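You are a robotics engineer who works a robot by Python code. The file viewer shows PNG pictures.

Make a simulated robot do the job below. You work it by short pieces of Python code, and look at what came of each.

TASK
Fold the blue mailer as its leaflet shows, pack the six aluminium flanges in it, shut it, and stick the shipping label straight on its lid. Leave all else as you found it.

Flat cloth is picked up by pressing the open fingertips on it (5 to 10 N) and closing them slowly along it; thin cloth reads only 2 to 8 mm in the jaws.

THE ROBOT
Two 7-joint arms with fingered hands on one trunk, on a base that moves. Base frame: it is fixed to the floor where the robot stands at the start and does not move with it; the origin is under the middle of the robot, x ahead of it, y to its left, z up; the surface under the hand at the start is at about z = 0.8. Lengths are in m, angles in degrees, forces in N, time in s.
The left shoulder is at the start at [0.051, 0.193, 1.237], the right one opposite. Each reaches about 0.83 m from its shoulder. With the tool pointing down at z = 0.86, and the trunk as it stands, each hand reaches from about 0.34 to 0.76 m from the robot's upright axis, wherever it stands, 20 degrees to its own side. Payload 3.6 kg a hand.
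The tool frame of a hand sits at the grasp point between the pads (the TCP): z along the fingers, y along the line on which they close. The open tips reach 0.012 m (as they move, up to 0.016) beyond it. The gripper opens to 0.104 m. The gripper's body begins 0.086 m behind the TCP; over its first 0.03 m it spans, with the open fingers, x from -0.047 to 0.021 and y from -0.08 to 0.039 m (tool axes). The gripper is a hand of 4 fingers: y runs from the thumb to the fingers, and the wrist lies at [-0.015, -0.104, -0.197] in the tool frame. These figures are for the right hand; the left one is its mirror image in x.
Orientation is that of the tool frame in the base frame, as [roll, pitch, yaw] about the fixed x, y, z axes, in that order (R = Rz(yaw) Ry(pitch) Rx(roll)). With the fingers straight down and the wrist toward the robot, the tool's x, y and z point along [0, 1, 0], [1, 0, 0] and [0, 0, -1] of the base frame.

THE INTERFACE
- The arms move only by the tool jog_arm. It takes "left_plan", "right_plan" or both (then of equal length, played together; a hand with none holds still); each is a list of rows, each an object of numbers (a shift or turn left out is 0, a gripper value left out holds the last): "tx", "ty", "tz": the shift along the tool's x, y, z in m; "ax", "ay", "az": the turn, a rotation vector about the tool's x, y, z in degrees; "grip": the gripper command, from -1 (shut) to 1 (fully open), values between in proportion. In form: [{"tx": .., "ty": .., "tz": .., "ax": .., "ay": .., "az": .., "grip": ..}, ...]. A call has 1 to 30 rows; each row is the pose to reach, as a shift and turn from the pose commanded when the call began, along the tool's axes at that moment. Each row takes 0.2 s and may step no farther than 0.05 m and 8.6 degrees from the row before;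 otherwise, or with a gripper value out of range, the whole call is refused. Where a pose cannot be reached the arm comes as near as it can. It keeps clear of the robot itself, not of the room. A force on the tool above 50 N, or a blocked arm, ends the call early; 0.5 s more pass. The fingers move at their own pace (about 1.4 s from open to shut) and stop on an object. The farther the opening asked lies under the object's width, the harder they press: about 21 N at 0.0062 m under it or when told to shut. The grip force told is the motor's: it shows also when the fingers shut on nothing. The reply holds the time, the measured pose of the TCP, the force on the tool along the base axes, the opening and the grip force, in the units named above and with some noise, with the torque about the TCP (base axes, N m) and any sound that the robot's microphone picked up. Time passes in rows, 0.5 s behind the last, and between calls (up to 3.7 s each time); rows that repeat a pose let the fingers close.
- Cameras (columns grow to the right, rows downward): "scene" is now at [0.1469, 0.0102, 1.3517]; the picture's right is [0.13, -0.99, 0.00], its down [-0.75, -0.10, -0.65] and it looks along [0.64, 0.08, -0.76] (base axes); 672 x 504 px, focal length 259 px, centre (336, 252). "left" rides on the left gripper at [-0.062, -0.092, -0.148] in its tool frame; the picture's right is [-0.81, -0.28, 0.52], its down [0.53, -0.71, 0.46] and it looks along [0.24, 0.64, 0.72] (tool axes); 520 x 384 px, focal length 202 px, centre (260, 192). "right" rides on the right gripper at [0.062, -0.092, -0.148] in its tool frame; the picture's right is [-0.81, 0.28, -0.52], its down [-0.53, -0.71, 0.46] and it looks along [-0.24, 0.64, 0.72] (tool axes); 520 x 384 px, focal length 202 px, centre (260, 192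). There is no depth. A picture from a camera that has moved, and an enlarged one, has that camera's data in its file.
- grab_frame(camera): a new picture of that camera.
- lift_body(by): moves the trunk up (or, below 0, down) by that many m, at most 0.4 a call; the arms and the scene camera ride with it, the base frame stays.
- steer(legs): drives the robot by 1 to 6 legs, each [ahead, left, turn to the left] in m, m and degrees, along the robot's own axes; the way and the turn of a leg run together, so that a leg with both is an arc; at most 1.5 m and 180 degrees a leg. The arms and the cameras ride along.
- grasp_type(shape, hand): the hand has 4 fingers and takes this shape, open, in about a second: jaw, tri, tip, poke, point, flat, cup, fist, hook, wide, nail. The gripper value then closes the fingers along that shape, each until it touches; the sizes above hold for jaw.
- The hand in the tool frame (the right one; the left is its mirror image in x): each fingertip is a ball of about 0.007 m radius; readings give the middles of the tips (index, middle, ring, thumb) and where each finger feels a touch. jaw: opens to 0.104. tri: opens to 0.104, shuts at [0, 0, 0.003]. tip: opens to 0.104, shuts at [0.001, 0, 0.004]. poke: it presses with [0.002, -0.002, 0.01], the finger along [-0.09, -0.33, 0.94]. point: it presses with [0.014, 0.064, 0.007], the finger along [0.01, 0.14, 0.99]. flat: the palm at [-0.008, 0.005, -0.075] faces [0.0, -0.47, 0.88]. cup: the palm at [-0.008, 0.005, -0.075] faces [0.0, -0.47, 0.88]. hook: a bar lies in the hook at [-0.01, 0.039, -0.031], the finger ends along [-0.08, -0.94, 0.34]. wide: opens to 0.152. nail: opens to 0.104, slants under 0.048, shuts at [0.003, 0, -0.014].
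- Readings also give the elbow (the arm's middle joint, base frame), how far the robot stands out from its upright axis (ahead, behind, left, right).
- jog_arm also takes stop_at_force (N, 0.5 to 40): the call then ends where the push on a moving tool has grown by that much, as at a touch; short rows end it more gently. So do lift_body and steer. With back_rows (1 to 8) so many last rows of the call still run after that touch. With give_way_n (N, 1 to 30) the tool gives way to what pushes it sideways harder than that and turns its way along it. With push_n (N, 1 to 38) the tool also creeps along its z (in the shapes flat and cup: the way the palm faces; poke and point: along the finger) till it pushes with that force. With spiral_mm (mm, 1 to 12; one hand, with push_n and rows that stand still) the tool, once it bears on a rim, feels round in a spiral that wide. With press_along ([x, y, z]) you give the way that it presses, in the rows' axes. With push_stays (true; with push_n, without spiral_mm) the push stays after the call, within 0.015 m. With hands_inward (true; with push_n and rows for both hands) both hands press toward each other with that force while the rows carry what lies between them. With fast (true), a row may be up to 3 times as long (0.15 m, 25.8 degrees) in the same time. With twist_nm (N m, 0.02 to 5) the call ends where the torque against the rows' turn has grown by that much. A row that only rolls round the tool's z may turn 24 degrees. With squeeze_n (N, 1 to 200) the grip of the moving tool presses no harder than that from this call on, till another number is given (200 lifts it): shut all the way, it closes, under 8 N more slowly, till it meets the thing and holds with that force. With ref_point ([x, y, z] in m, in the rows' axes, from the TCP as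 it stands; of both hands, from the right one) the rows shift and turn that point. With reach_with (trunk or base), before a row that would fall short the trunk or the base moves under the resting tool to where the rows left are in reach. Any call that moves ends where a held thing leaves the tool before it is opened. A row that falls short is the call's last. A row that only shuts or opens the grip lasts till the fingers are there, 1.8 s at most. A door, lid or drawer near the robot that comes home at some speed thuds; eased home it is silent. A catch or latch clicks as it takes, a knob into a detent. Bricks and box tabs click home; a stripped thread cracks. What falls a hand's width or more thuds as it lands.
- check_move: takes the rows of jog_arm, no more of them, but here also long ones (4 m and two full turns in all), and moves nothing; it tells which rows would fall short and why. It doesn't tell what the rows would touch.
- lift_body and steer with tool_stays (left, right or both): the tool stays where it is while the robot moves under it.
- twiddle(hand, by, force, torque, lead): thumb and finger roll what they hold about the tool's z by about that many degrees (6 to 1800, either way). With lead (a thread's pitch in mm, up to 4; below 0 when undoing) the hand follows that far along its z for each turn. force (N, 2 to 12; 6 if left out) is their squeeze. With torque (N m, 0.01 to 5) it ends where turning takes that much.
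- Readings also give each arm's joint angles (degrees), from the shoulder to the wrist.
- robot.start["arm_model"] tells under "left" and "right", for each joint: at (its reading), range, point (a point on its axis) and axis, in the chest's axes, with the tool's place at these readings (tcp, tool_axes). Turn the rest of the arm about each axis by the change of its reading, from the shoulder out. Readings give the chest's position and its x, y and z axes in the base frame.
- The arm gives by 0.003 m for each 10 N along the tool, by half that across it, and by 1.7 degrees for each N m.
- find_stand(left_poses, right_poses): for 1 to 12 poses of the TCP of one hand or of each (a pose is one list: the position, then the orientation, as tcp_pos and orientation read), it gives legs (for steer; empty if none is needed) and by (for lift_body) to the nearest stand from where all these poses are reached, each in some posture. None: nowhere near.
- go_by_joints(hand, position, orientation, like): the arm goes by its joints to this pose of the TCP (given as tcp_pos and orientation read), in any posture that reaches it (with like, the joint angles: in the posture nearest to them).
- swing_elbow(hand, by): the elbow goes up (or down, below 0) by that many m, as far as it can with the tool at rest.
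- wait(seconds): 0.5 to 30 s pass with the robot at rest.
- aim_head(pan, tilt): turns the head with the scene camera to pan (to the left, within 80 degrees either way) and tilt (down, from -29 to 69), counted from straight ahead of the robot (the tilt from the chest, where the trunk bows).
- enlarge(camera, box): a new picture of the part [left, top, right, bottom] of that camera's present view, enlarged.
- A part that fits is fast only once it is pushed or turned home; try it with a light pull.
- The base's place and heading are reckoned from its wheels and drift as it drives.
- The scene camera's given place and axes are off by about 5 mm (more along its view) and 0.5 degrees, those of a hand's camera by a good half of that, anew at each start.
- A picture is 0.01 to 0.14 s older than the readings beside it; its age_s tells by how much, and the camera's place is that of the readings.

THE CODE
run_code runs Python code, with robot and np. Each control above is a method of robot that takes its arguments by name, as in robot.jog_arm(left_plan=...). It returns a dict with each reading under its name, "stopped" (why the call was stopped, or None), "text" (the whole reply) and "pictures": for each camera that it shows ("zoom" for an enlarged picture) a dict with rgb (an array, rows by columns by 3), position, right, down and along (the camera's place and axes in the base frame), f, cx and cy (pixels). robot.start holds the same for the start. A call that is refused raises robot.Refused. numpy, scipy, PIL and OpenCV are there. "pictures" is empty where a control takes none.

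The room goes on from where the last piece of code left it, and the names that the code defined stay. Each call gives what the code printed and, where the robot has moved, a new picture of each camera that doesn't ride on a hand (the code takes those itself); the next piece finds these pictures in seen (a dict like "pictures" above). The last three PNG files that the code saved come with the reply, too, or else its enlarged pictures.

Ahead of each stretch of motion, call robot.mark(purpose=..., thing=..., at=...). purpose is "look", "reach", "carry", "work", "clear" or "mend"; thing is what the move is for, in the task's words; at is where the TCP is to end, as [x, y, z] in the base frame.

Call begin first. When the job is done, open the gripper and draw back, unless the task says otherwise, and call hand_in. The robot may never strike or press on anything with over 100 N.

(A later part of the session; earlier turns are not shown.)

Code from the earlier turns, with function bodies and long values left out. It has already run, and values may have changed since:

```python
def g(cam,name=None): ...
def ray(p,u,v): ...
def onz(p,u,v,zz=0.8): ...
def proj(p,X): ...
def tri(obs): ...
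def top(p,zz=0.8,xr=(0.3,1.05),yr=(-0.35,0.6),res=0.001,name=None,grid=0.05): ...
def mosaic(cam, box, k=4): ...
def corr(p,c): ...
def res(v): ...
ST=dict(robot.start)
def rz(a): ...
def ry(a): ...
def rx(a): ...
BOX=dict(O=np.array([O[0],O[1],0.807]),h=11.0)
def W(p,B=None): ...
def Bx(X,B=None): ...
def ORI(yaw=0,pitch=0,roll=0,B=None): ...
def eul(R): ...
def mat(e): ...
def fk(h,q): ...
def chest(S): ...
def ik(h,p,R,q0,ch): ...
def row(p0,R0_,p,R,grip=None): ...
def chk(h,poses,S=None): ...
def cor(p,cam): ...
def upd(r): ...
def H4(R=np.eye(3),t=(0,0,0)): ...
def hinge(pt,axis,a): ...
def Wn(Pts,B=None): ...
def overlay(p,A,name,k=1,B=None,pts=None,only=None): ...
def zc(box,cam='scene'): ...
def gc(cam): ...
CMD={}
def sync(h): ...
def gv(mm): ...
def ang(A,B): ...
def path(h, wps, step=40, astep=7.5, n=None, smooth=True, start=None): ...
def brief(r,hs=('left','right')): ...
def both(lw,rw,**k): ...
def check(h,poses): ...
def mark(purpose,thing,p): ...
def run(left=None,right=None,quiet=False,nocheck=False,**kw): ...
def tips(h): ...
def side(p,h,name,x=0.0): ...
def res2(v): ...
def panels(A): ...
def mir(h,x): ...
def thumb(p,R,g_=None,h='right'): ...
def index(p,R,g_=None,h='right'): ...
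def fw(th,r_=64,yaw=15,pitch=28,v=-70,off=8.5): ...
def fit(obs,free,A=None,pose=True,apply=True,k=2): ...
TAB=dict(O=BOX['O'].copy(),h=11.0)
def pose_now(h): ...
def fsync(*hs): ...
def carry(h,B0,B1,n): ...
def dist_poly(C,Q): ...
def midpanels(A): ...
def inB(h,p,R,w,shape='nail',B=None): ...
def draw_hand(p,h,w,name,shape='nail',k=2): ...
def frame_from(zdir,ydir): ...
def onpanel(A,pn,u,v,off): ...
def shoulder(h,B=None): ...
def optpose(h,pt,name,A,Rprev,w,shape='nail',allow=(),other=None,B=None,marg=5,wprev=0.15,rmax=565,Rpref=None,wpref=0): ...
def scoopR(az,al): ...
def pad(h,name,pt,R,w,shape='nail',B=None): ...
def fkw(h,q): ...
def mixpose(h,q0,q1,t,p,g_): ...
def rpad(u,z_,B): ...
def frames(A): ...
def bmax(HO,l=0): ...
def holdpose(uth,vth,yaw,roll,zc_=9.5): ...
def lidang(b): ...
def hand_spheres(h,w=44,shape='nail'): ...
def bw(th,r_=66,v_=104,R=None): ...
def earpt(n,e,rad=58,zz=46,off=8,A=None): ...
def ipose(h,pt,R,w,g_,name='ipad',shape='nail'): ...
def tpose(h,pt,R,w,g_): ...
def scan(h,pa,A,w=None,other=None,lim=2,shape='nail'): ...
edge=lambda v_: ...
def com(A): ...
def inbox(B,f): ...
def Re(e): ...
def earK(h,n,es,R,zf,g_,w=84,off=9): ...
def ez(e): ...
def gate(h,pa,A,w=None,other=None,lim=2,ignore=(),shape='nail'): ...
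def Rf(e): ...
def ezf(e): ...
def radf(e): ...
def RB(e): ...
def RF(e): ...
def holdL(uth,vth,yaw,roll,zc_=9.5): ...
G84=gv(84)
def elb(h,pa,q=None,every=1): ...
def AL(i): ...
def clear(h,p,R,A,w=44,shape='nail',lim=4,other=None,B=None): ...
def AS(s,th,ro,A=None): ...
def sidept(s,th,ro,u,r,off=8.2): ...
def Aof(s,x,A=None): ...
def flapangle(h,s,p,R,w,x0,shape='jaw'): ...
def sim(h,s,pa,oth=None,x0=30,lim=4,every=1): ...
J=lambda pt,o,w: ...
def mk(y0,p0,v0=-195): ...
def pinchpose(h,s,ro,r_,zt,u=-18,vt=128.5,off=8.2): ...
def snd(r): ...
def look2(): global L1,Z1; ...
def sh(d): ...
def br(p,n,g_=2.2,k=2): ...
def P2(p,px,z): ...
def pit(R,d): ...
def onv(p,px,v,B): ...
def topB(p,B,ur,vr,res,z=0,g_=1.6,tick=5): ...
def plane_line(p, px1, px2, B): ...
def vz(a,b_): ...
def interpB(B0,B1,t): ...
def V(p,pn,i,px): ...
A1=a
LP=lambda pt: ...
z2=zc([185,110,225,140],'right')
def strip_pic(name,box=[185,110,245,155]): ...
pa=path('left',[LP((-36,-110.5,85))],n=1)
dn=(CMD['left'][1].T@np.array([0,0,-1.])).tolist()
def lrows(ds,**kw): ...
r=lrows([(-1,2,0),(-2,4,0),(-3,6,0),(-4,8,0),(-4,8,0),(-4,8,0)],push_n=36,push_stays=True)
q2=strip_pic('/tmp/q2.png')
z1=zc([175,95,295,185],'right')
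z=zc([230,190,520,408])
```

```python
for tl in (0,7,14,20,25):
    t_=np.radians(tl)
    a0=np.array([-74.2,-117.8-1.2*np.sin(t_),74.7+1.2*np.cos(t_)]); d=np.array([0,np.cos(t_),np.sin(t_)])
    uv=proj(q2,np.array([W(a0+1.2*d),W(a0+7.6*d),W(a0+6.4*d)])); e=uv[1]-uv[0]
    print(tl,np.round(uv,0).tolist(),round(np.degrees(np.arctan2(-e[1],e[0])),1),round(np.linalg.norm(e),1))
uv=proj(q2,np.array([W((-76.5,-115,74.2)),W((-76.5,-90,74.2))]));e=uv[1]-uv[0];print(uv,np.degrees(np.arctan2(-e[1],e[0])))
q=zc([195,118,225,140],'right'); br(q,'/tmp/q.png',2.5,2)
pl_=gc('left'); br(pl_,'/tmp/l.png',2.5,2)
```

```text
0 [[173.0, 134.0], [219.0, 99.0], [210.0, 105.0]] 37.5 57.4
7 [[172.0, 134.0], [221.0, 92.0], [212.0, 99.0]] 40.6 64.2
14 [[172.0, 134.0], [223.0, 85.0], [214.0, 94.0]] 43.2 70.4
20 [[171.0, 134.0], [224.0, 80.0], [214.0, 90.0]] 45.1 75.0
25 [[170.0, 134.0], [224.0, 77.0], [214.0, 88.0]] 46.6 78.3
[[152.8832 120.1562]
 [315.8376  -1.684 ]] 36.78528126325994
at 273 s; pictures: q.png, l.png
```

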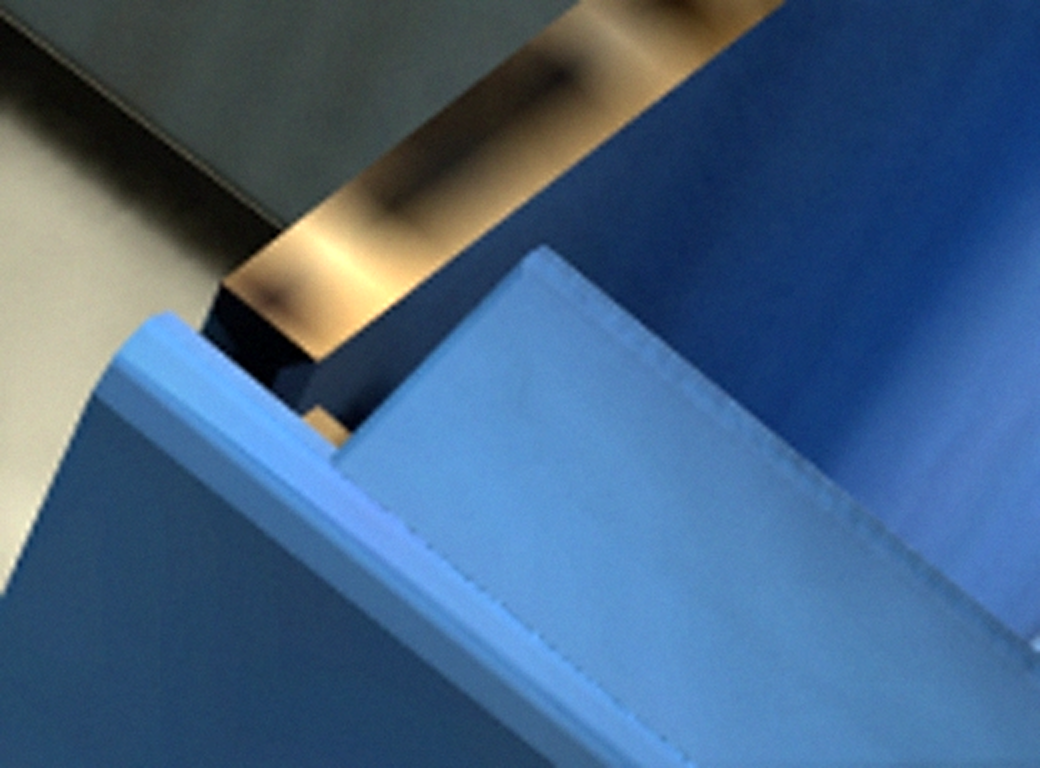

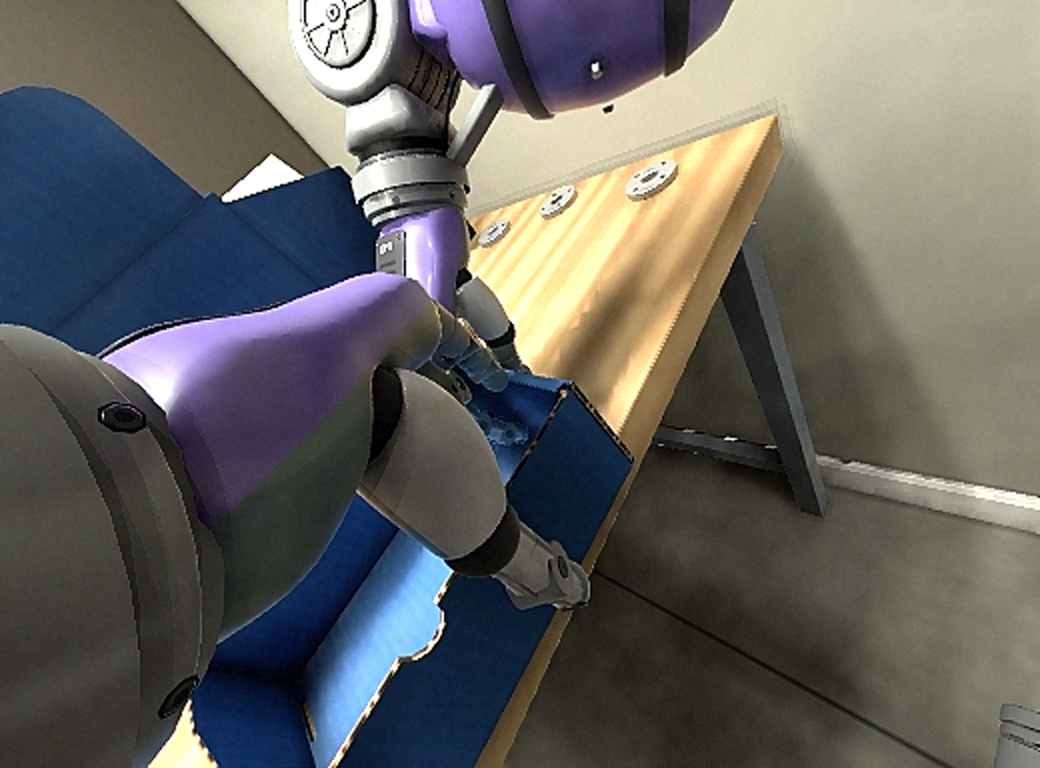

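```python
q=zc([272,183,298,202],'left'); br(q,'/tmp/q.png',3.5,2)
q3=zc([235,170,325,240],'left'); br(q3,'/tmp/q3.png',3.5,2)
print(Bx(q['position']))
```

```text
[-206.5871  -50.1989  199.7519]
at 273 s; pictures: q.png, q3.png
```

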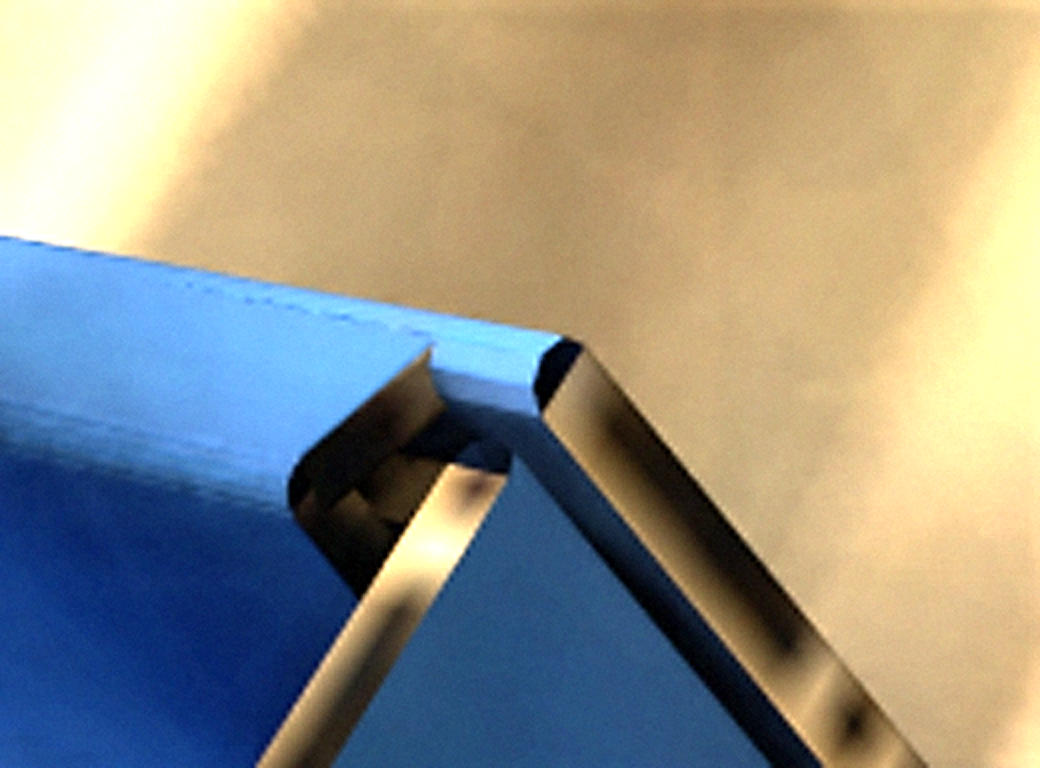

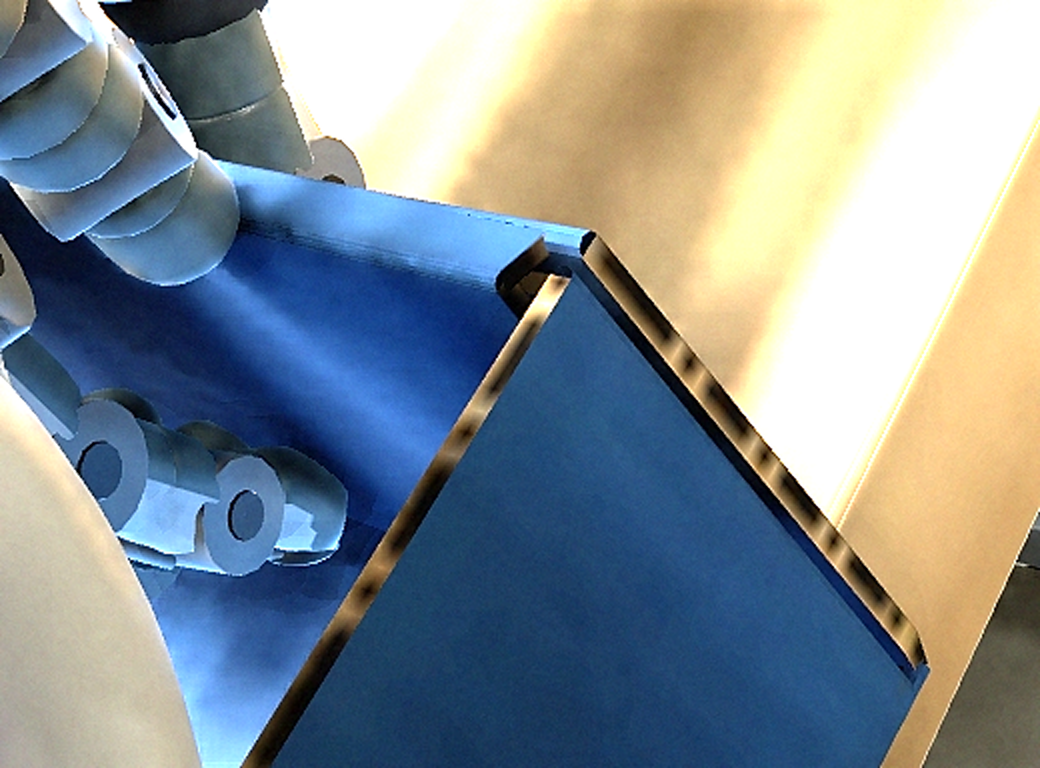

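```python
mark('work','right inner wall of the blue mailer',CMD['right'][0])
r=run(right=[(CMD['right'][0],CMD['right'][1],gv(18))]*3,nocheck=True); snd(r); brief(r,['left'])
print(np.round(Bx(tips('left')),1)[0], np.round(Bx(tips('right')),1).tolist())
q3=strip_pic('/tmp/q3.png')
q=zc([272,183,298,202],'left'); br(q,'/tmp/q.png',3.5,1)
q4=zc([235,170,325,240],'left'); br(q4,'/tmp/q4.png',3.5,2)
```

```text
> right joints allow a turn about the tool's z of: [90.0, -180.0]
  > stops so far: 1
right B [  10.  -116.5   21.2] F [ 1.1 -0.2  0.1] w 0.0166 gf 0.1 err [ 1.6 -0.2  1.7] 0.3 elb [-216. -348.  172.] {'mean force': [0.4, 0.27, -0.31]}
SOUND: []
  > right joints allow a turn about the tool's z of: [90.0, -180.0]
  > stops so far: 1
left B [-75.4 -73.4  73.2] F [ 0.5 -2.  36.5] w 0.0864 gf 0.1 err [2.2 1.6 1.4] 0.4 elb [-293.  264.  135.] {'mean force': [-0.04, -2.37, 35.78], 'touch': [[0.0001, 0.058, 0.0077], None, None, None]}
[ -34.1 -104.8   81.1] [[2.0, -101.4, 17.1], [19.2, -98.9, 18.2], [35.3, -96.9, 20.3], [12.2, -133.1, 18.3]]
at 275 s; pictures: scene, q3.png, q.png, q4.png
```

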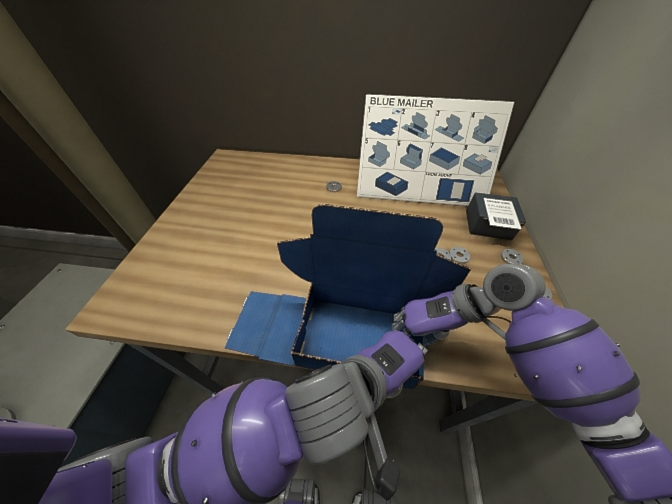

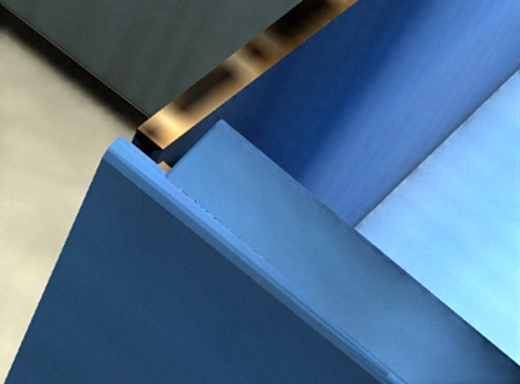

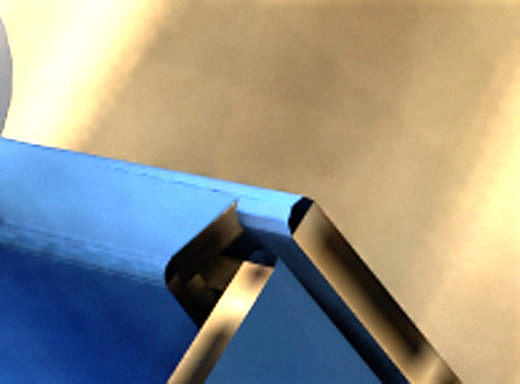

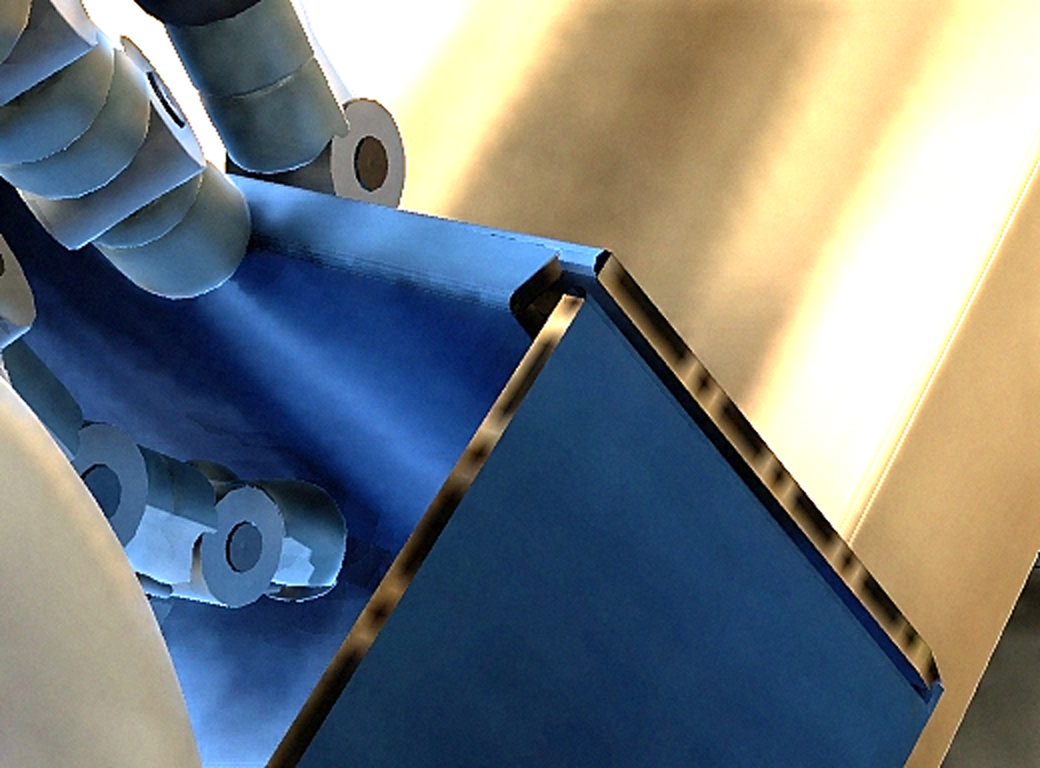

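```python
qa=zc([295,272,335,312]); br(qa,'/tmp/qa.png',3,1)
qb=zc([400,280,440,320]); br(qb,'/tmp/qb.png',3,1)
qc=zc([310,90,400,165],'right'); br(qc,'/tmp/qc.png',4,2)
print(qa['rgb'].shape)
```

```text
(504, 672, 3)
at 275 s; pictures: qa.png, qb.png, qc.png
```

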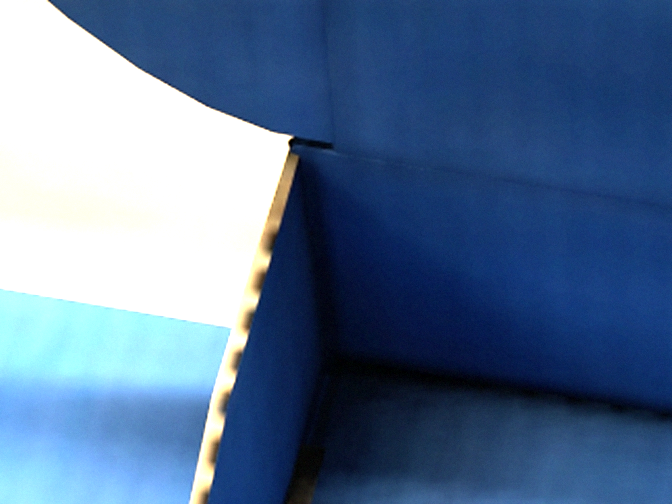

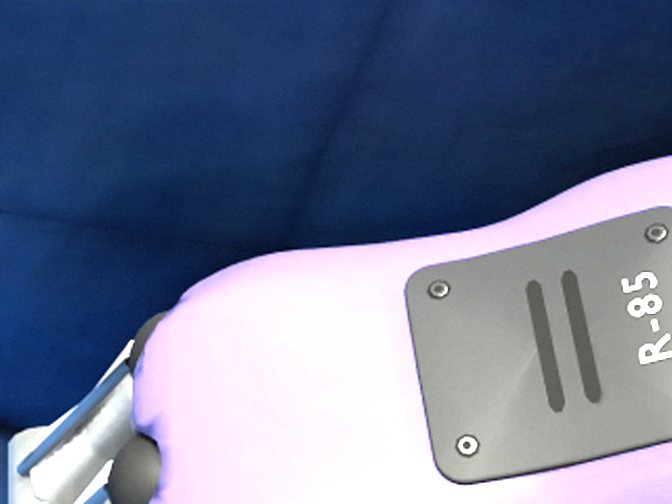

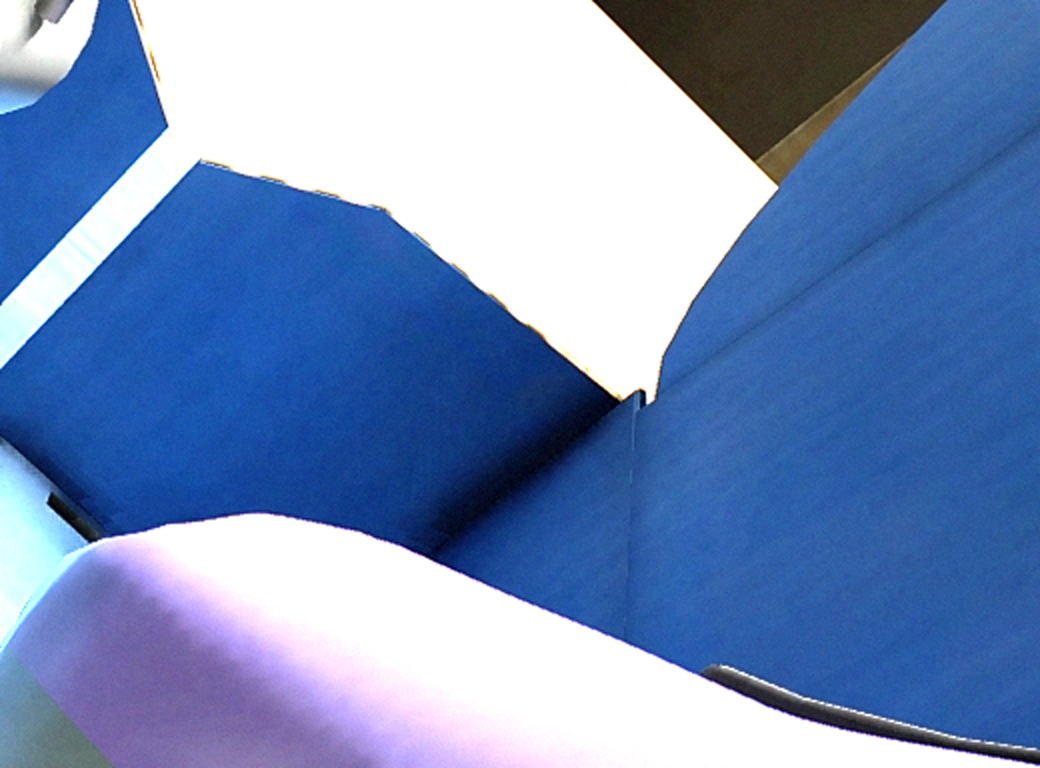

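```python
qd=zc([280,335,320,365]); br(qd,'/tmp/qd.png',2,1)
qe=zc([270,45,330,90],'right'); br(qe,'/tmp/qe.png',3,1)
qf=zc([325,220,385,290],'right'); br(qf,'/tmp/qf.png',4,2)
```

```text
at 275 s; pictures: qd.png, qe.png, qf.png
```

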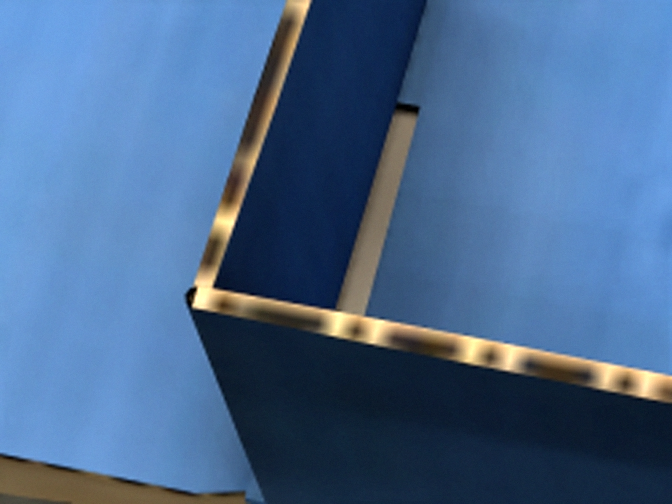

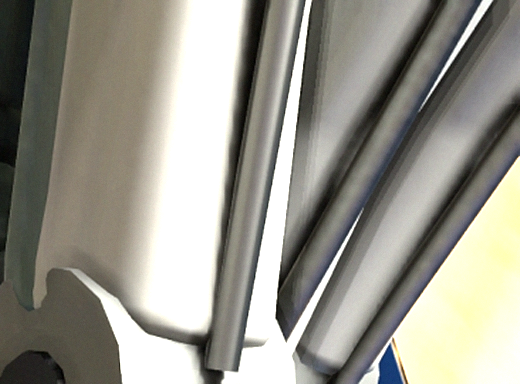

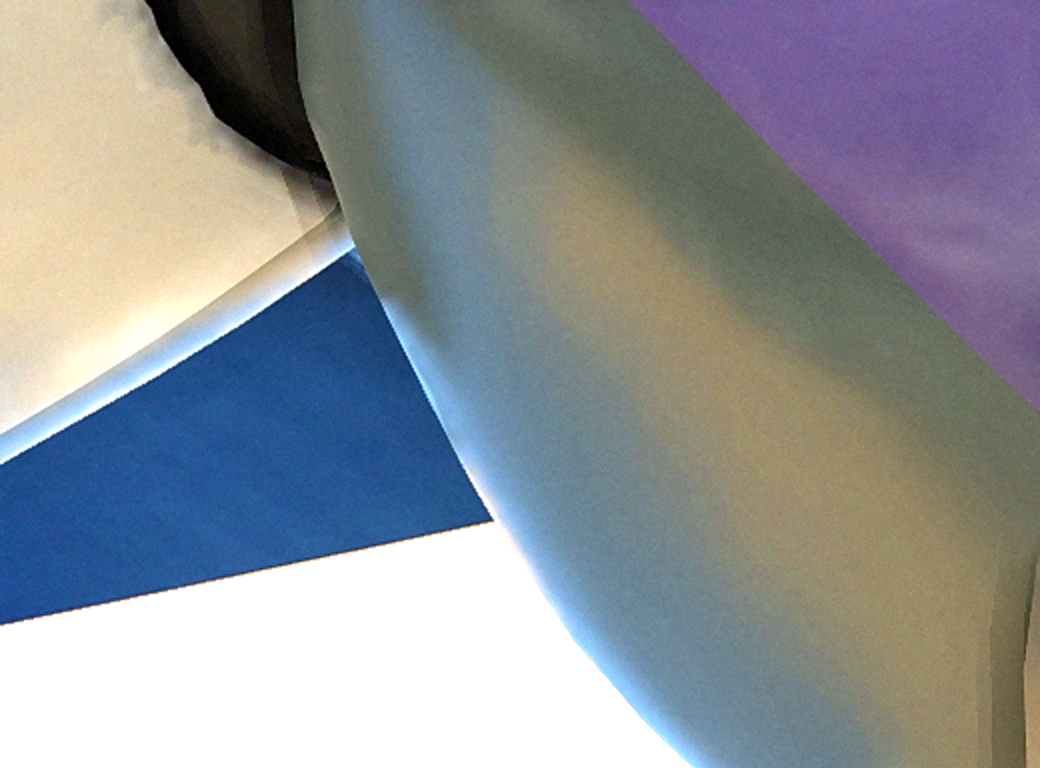

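```python
zt=BOX['O'][2]
X,e=tri([(qa,293,150),(qc,320,195.5)]); print('back top-left inner',np.round(Bx(X),1),e)
for zz in (73.2,74.2,75.2):
    print(zz,'back',np.round(Bx(onz(qa,293,150,zt+zz/1000)),1),'front inner',np.round(Bx(onz(qd,197,287,zt+zz/1000)),1),'front outer',np.round(Bx(onz(qd,192,306,zt+zz/1000)),1))
print('floor/back',np.round(Bx(onz(qa,500,387,zt)),1),np.round(Bx(onz(qa,660,408,zt)),1))
print('slot ends',np.round(Bx(onz(qd,419,104,zt)),1),np.round(Bx(onz(qa,324,448,zt)),1))
print('flap front edge',np.round(Bx(onz(qd,246,491,zt)),1),'flap back edge',np.round(Bx(onz(qa,100,305,zt)),1))
print(Bx(qa['position']))
```

```text
back top-left inner [ 73.8 115.5  73.6] [0.0009334158710737656, 0.0009334158710738835]
73.2 back [ 73.  115.6  73.2] front inner [-76.7 115.3  73.2] front outer [-78.9 115.2  73.2]
74.2 back [ 72.4 115.4  74.2] front inner [-77.  115.   74.2] front outer [-79.2 115.   74.2]
75.2 back [ 71.7 115.1  75.2] front inner [-77.3 114.8  75.2] front outer [-79.5 114.7  75.2]
floor/back [74.2 80.9  0. ] [75.6 50.3  0. ]
slot ends [-25.2 110.    0. ] [ 55.5 110.5   0. ]
flap front edge [-77.6 118.4   0. ] flap back edge [ 77.  160.3   0. ]
[-223.2826    5.1229  550.8578]
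at 275 s; pictures: none, as the robot has not moved
```

```python
A1.update(b=92.3,l=-5.5,f=90.3,rR=68,iR=112)
mark('work','right inner wall of the blue mailer',CMD['right'][0])
r=run(right=[(CMD['right'][0],CMD['right'][1],-1)],nocheck=True,squeeze_n=13); snd(r); brief(r,['left'])
p,R=pose_now('left'); F_=np.array(ST['left_contact_force']); print(F_,Bx(p))
CMD['left']=[p-0.0003*F_*np.array([.5,.5,1]),R]
oth=inB('right',*pose_now('right'),9,'jaw')
LP2=lambda pt,y,pi:ipose('left',pt,ORI(y,pi,0),84,G84)
wp=[LP2((-35,-108,100),-38,6),LP2((-25,-75,118),-33,8),LP2((30,-20,108),-22,14),LP2((58,-5,72),-18,22),LP2((70.5,-5,69),-18,22)]
pa=path('left',wp,step=35)
print(len(pa),check('left',pa)); scan('left',pa,A1,84,other=oth,lim=5); elb('left',pa,every=3)
```

```text
> right joints allow a turn about the tool's z of: [90.0, -180.0]
  > stops so far: 1
right B [   8.9 -115.1   20.5] F [0.5 2.5 0.4] w 0.0067 gf 12.8 err [0.5 1.3 1. ] 0.2 elb [-214. -350.  168.] {'mean force': [-0.35, 1.81, 0.21], 'touch': [[0.0066, 0.0082, 0.0038], [-0.0103, 0.0066, 0.0037], [-0.0269, 0.004, 0.0013], [0.0006, -0.0026, 0.0023]]}
SOUND: []
  > right joints allow a turn about the tool's z of: [90.0, -180.0]
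  > stops so far: 1
left B [-74.6 -75.   73.6] F [ 1.8 -3.9 36.2] w 0.0853 gf 0.0 err [ 3.  -0.   1.8] 0.4 elb [-293.  264.  134.] {'mean force': [1.4, -3.6, 36.47], 'touch': [[0.0014, 0.0575, 0.0086], None, None, None]}
[ 2.3 -3.6 36.2] [-74.5493 -75.9949  74.3817]
6 every row is in reach
0 {'idist/other palm': 10}
1 {'ipad/other palm': 13}
5 {'imid/b': 4, 'idist/b': 4, 'ipad/b': -3, 'imid/l': -3, 'idist/l': -3, 'ipad/l': -1}
[-297.  245.  135.] [-219.    9.  283.] 0.0 [ 32.  15. -62. 136.  -1. -88.  26.]
[-308.  306.  150.] [-201.   64.  268.] 0.0 [ 30.  26. -55. 139.  -7. -79.  37.]
at 277 s; pictures: scene
```

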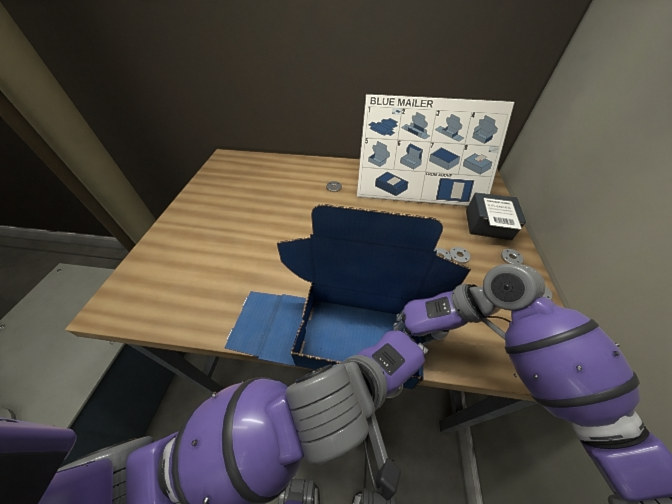

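```python
wp=[LP2((-35,-106,100),-38,6),LP2((-25,-70,120),-33,8),LP2((28,-18,112),-22,15),LP2((55,-5,74),-18,27),LP2((61,-5,69),-18,27)]
pa=path('left',wp,step=30)
pb=[LP2((65,-5,69),-18,27),LP2((68,-5,69),-18,27),LP2((70.5,-5,69),-18,27)]
print(len(pa),check('left',pa+pb)); scan('left',pa+pb,A1,84,other=oth,lim=5)
gate('left',pa,A1,84,other=oth,lim=-1,ignore=('ipad/rR','ipad/iR','ipad/sR','idist/other'))
mark('reach','back wall of the blue mailer',pa[-1][0])
r=run(left=pa); snd(r); print(np.round(Bx(tips('left')),1))
qa0=zc([295,272,335,312]); br(qa0,'/tmp/qa0.png',3,1)
q0=strip_pic('/tmp/q0.png')
pl_=gc('left'); br(pl_,'/tmp/l.png',3,2)
```

```text
7 every row is in reach
0 {'idist/other palm': 10}
1 {'ipad/other palm': 10}
2 {'ipad/other iprox': 21}
7 {'ipad/b': 2, 'imid/l': 4, 'idist/l': 4, 'ipad/l': 3}
8 {'ipad/b': -1, 'imid/l': 1, 'idist/l': 1, 'ipad/l': 1}
9 {'imid/b': 4, 'idist/b': 4, 'ipad/b': -3, 'imid/l': -1, 'idist/l': -1, 'ipad/l': -1}
Traceback (most recent call last):
  File "code171", line 5, in <module>
    gate('left',pa,A1,84,other=oth,lim=-1,ignore=('ipad/rR','ipad/iR','ipad/sR','idist/other'))
    ~~~~^^^^^^^^^^^^^^^^^^^^^^^^^^^^^^^^^^^^^^^^^^^^^^^^^^^^^^^^^^^^^^^^^^^^^^^^^^^^^^^^^^^^^^^
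  File "code71", line 7, in gate
    if bad: raise RuntimeError(str(bad))
            ^^^^^^^^^^^^^^^^^^^^^^^^^^^^
RuntimeError: [(1, {'ipad/other palm': 10})]
at 277 s; pictures: scene
```

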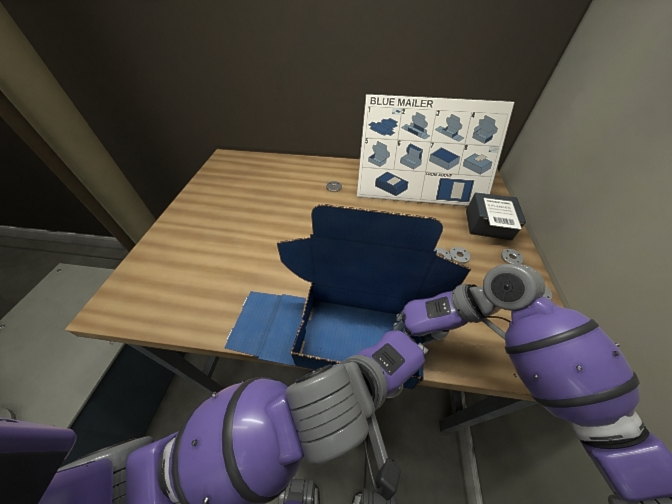

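```python
wp=[LP2((-39,-104,100),-38,6),LP2((-38,-62,120),-33,8),LP2((22,-12,112),-22,15),LP2((55,-5,74),-18,27),LP2((61,-5,69),-18,27)]
pa=path('left',wp,step=30)
scan('left',pa,A1,84,other=oth,lim=5)
gate('left',pa,A1,84,other=oth,lim=-1,ignore=('ipad/rR','ipad/iR','ipad/sR','idist/other'))
mark('reach','back wall of the blue mailer',pa[-1][0])
r=run(left=pa); snd(r); print(np.round(Bx(tips('left')),1))
qa0=zc([295,272,335,312]); br(qa0,'/tmp/qa0.png',3,1)
q0=strip_pic('/tmp/q0.png')
pl_=gc('left'); br(pl_,'/tmp/l.png',3,2)
```

```text
0 {'idist/other palm': 13}
1 {'ipad/other palm': 17}
STOPPED: stopped in row 8 (left hand): the force on the tool passed its limit at 62 N (the readings are from after the stop); the commanded pose is now the measured one
  > left joints allow a turn about the tool's z of: [310.0, -40.0]
  > stops so far: 2, the hardest at 62 N
  > stopped in row 8 (left hand): the force on the tool passed its limit at 62 N (the readings are from after the stop); the commanded pose is now the measured one
left B [-11.4  12.   95. ] F [-1.4 -1.2  8.6] w 0.0844 gf 0.1 err [-0.5 -0.1  2.5] 0.0 elb [-286.  290.  138.] {'touch': [None, None, None, [-0.0048, -0.0566, 0.0099]]}
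SOUND: []
[[ 33.9  -5.5 102.9]
 [-22.4  24.3 140. ]
 [-21.3  41.  147.3]
 [-57.2  28.9  80. ]]
at 279 s; hardest force stop 62 N; pictures: scene, qa0.png, q0.png, l.png
```

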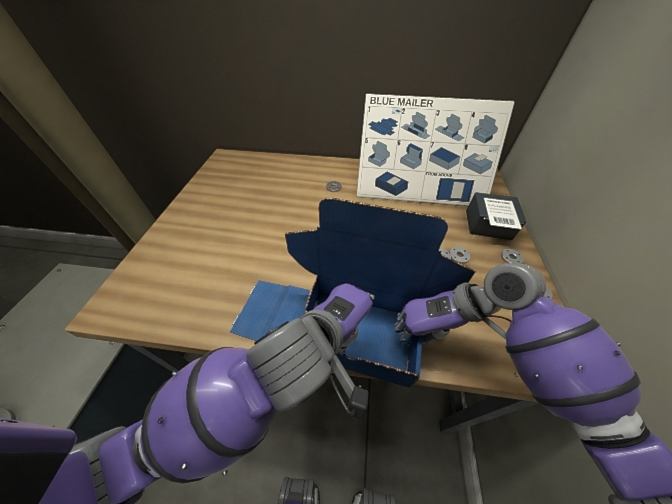

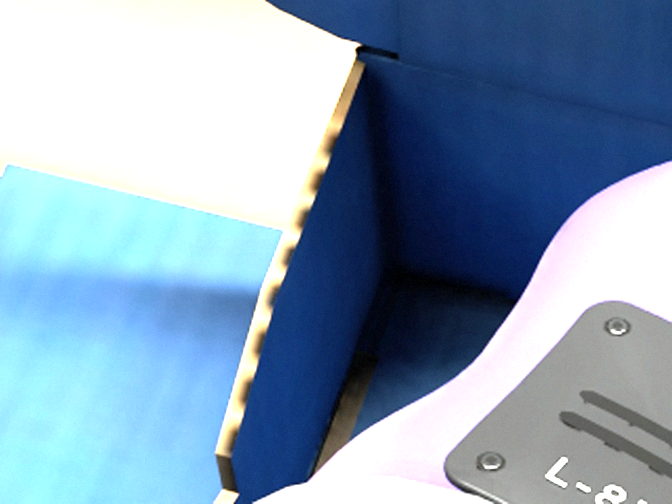

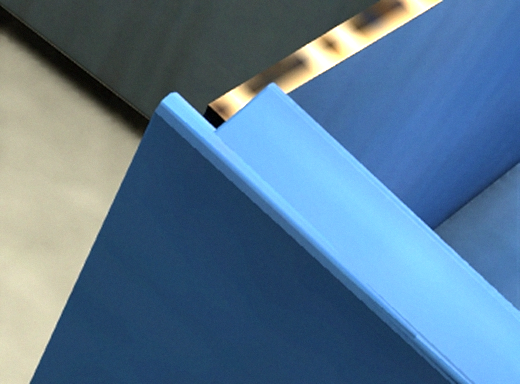

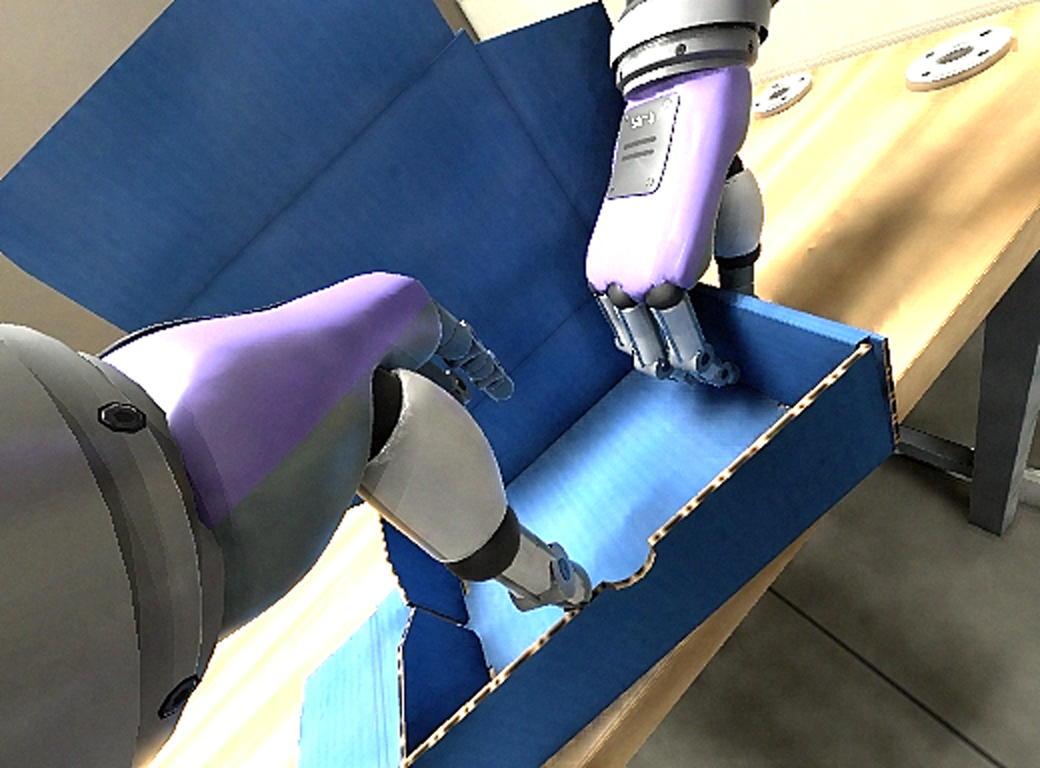

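```python
fsync('left'); p,R=CMD['left']
tg=p+rz(BOX['h'])@np.array([3,0,14])/1000
mark('mend','blue mailer',tg)
r=run(left=[(tg,R,G84)]); print(np.round(Bx(tips('left')),1))
z=zc([230,190,520,408]); pr_=gc('right'); pl_=gc('left')
br(z,'/tmp/z.png',1.5,2); br(pr_,'/tmp/r.png',2.5,2); br(pl_,'/tmp/l.png',2.5,2)
```

```text
> left joints allow a turn about the tool's z of: [310.0, -40.0]
  > stops so far: 2, the hardest at 62 N
left B [ -7.3  12.1 107. ] F [ 0.3 -0.1  0.2] w 0.0836 gf 0.1 err [ 0.5  1.1 -4.7] 0.9 elb [-286.  289.  141.] {}
[[ 37.8  -5.5 115.7]
 [-19.   24.5 151.8]
 [-18.   41.2 159.1]
 [-50.3  29.2  92.5]]
at 279 s; pictures: scene, z.png, r.png, l.png
```

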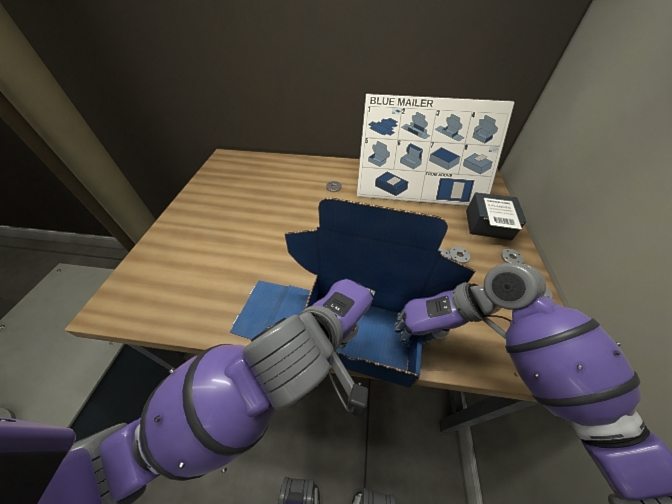

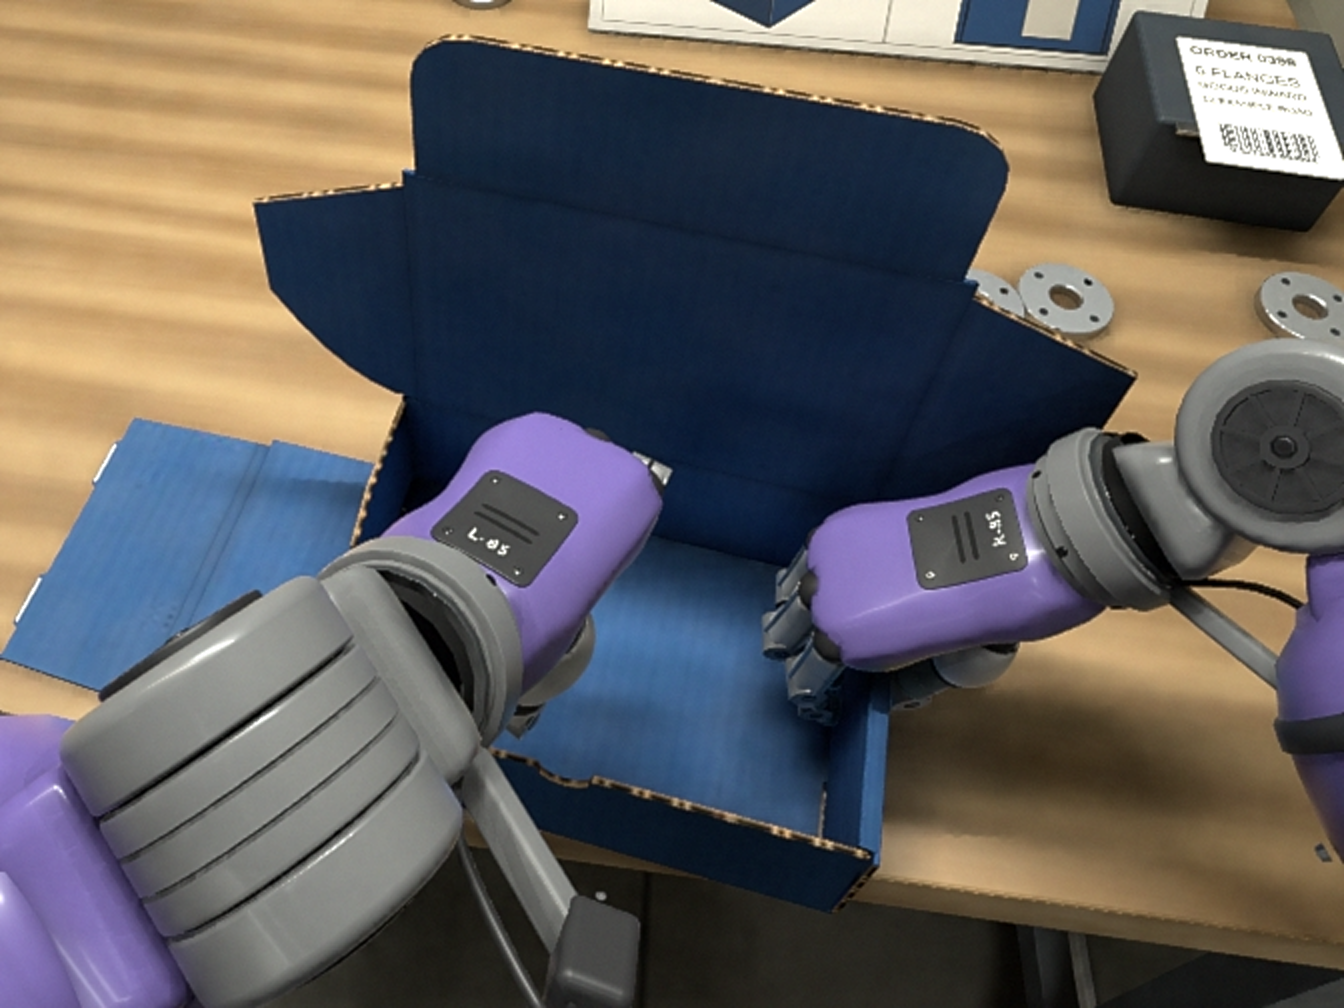

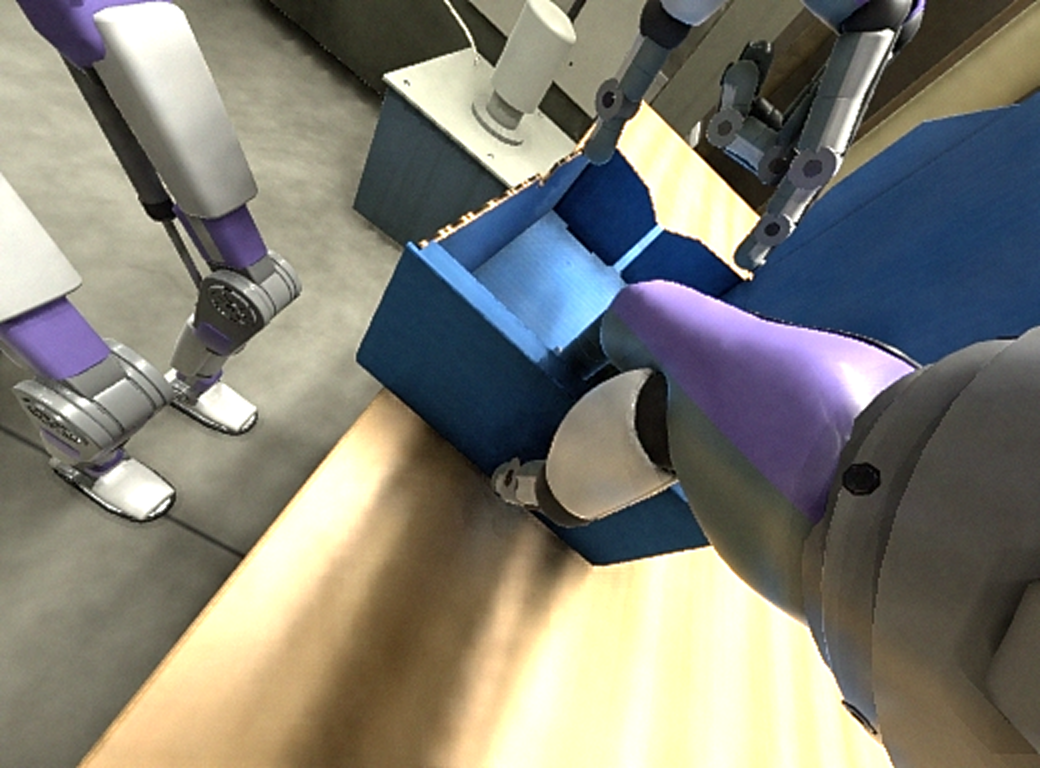

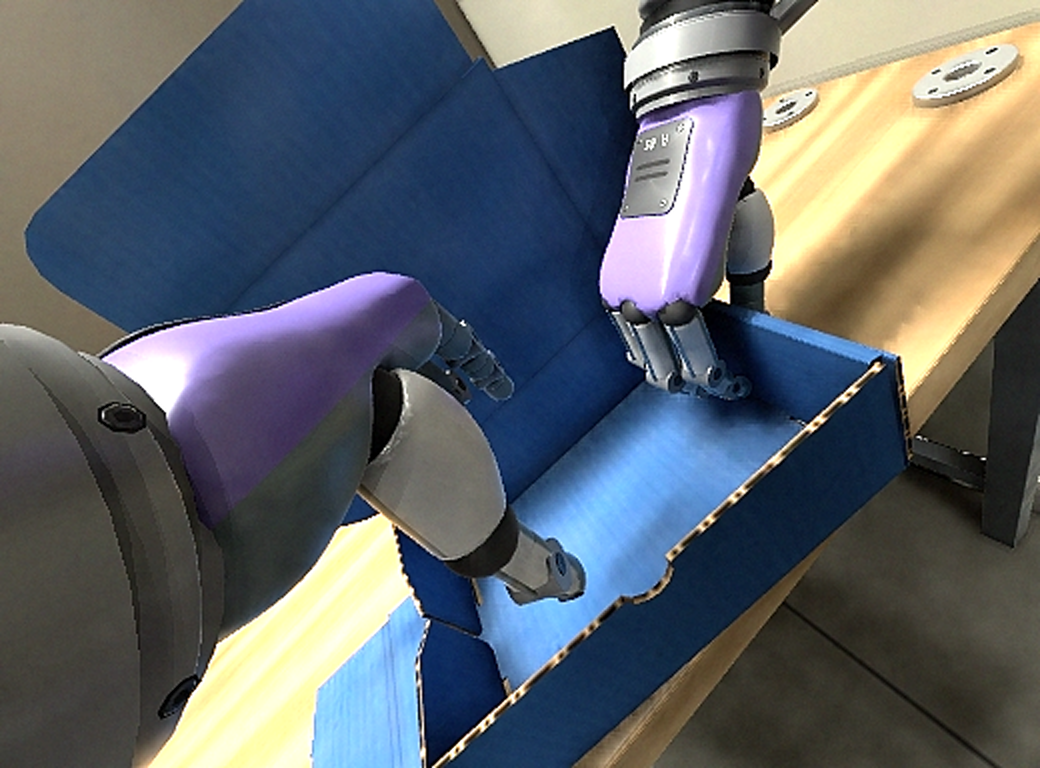

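```python
obs=[V(z,'sL',2,(273,440)),V(z,'iL',10,(134,418)),V(z,'iL',1,(1,657)),V(z,'l',2,(403,172)),V(z,'l',1,(976,283)),V(z,'f',1,(871,855)),V(z,'sR',0,(836,910)),V(z,'sR',1,(877,865)),V(z,'b',2,(404,396)),
     V(pr_,'sR',1,(409,242)),V(pr_,'sR',0,(357,358)),V(pr_,'sR',3,(595,565)),V(pr_,'b',2,(751,278)),
     V(pl_,'sR',1,(899,357)),V(pl_,'sR',0,(910,462)),V(pl_,'f',1,(882,364)),V(pl_,'l',1,(482,59)),V(pl_,'sL',2,(411,596))]
B,a=fit(obs,['f','b','l','sR','sL'],A=A1,apply=False)
print(Bx(B['O'],TAB))
BOX.update(B); A1=a
overlay(pl_,a,'/tmp/l.png',2)
fsync('left'); print(np.round(Bx(tips('right')),1)); print(np.round(Bx(CMD['left'][0]),1))
q=zc([375,190,425,228],'left'); br(q,'/tmp/q.png',3.5,2)
q=zc([335,140,385,178],'left'); br(q,'/tmp/q2.png',4.5,2)
```

```text
shift [13.4 -1.5  0. ] h 2.68 {'f': np.float64(90.6), 'b': np.float64(92.1), 'l': np.float64(-4.1), 'sR': np.float64(88.9), 'sL': np.float64(-2.6)} res mm [  3.7  -0.4   5.3   0.9   4.5  -0.4   2.5  -0.9   2.6   1.2  -1.1   0.5  -2.9   0.7   0.3  -1.1   2.   -0.1  -1.8   0.9  -1.5   0.3  -2.    0.9  -2.5   1.8
  -2.5  -0.7  -2.2   0.9  -0.5  -0.3   2.4   0.2 -14.2  12.4]
[-44.3501 -14.7523   0.    ]
[[  -0.1 -101.8   15.6]
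 [  16.5 -101.8   17.3]
 [  33.7 -100.8   19.4]
 [   9.4 -121.5   17.6]]
[-21.6  10.4 107.2]
at 279 s; pictures: l.png, q.png, q2.png
```

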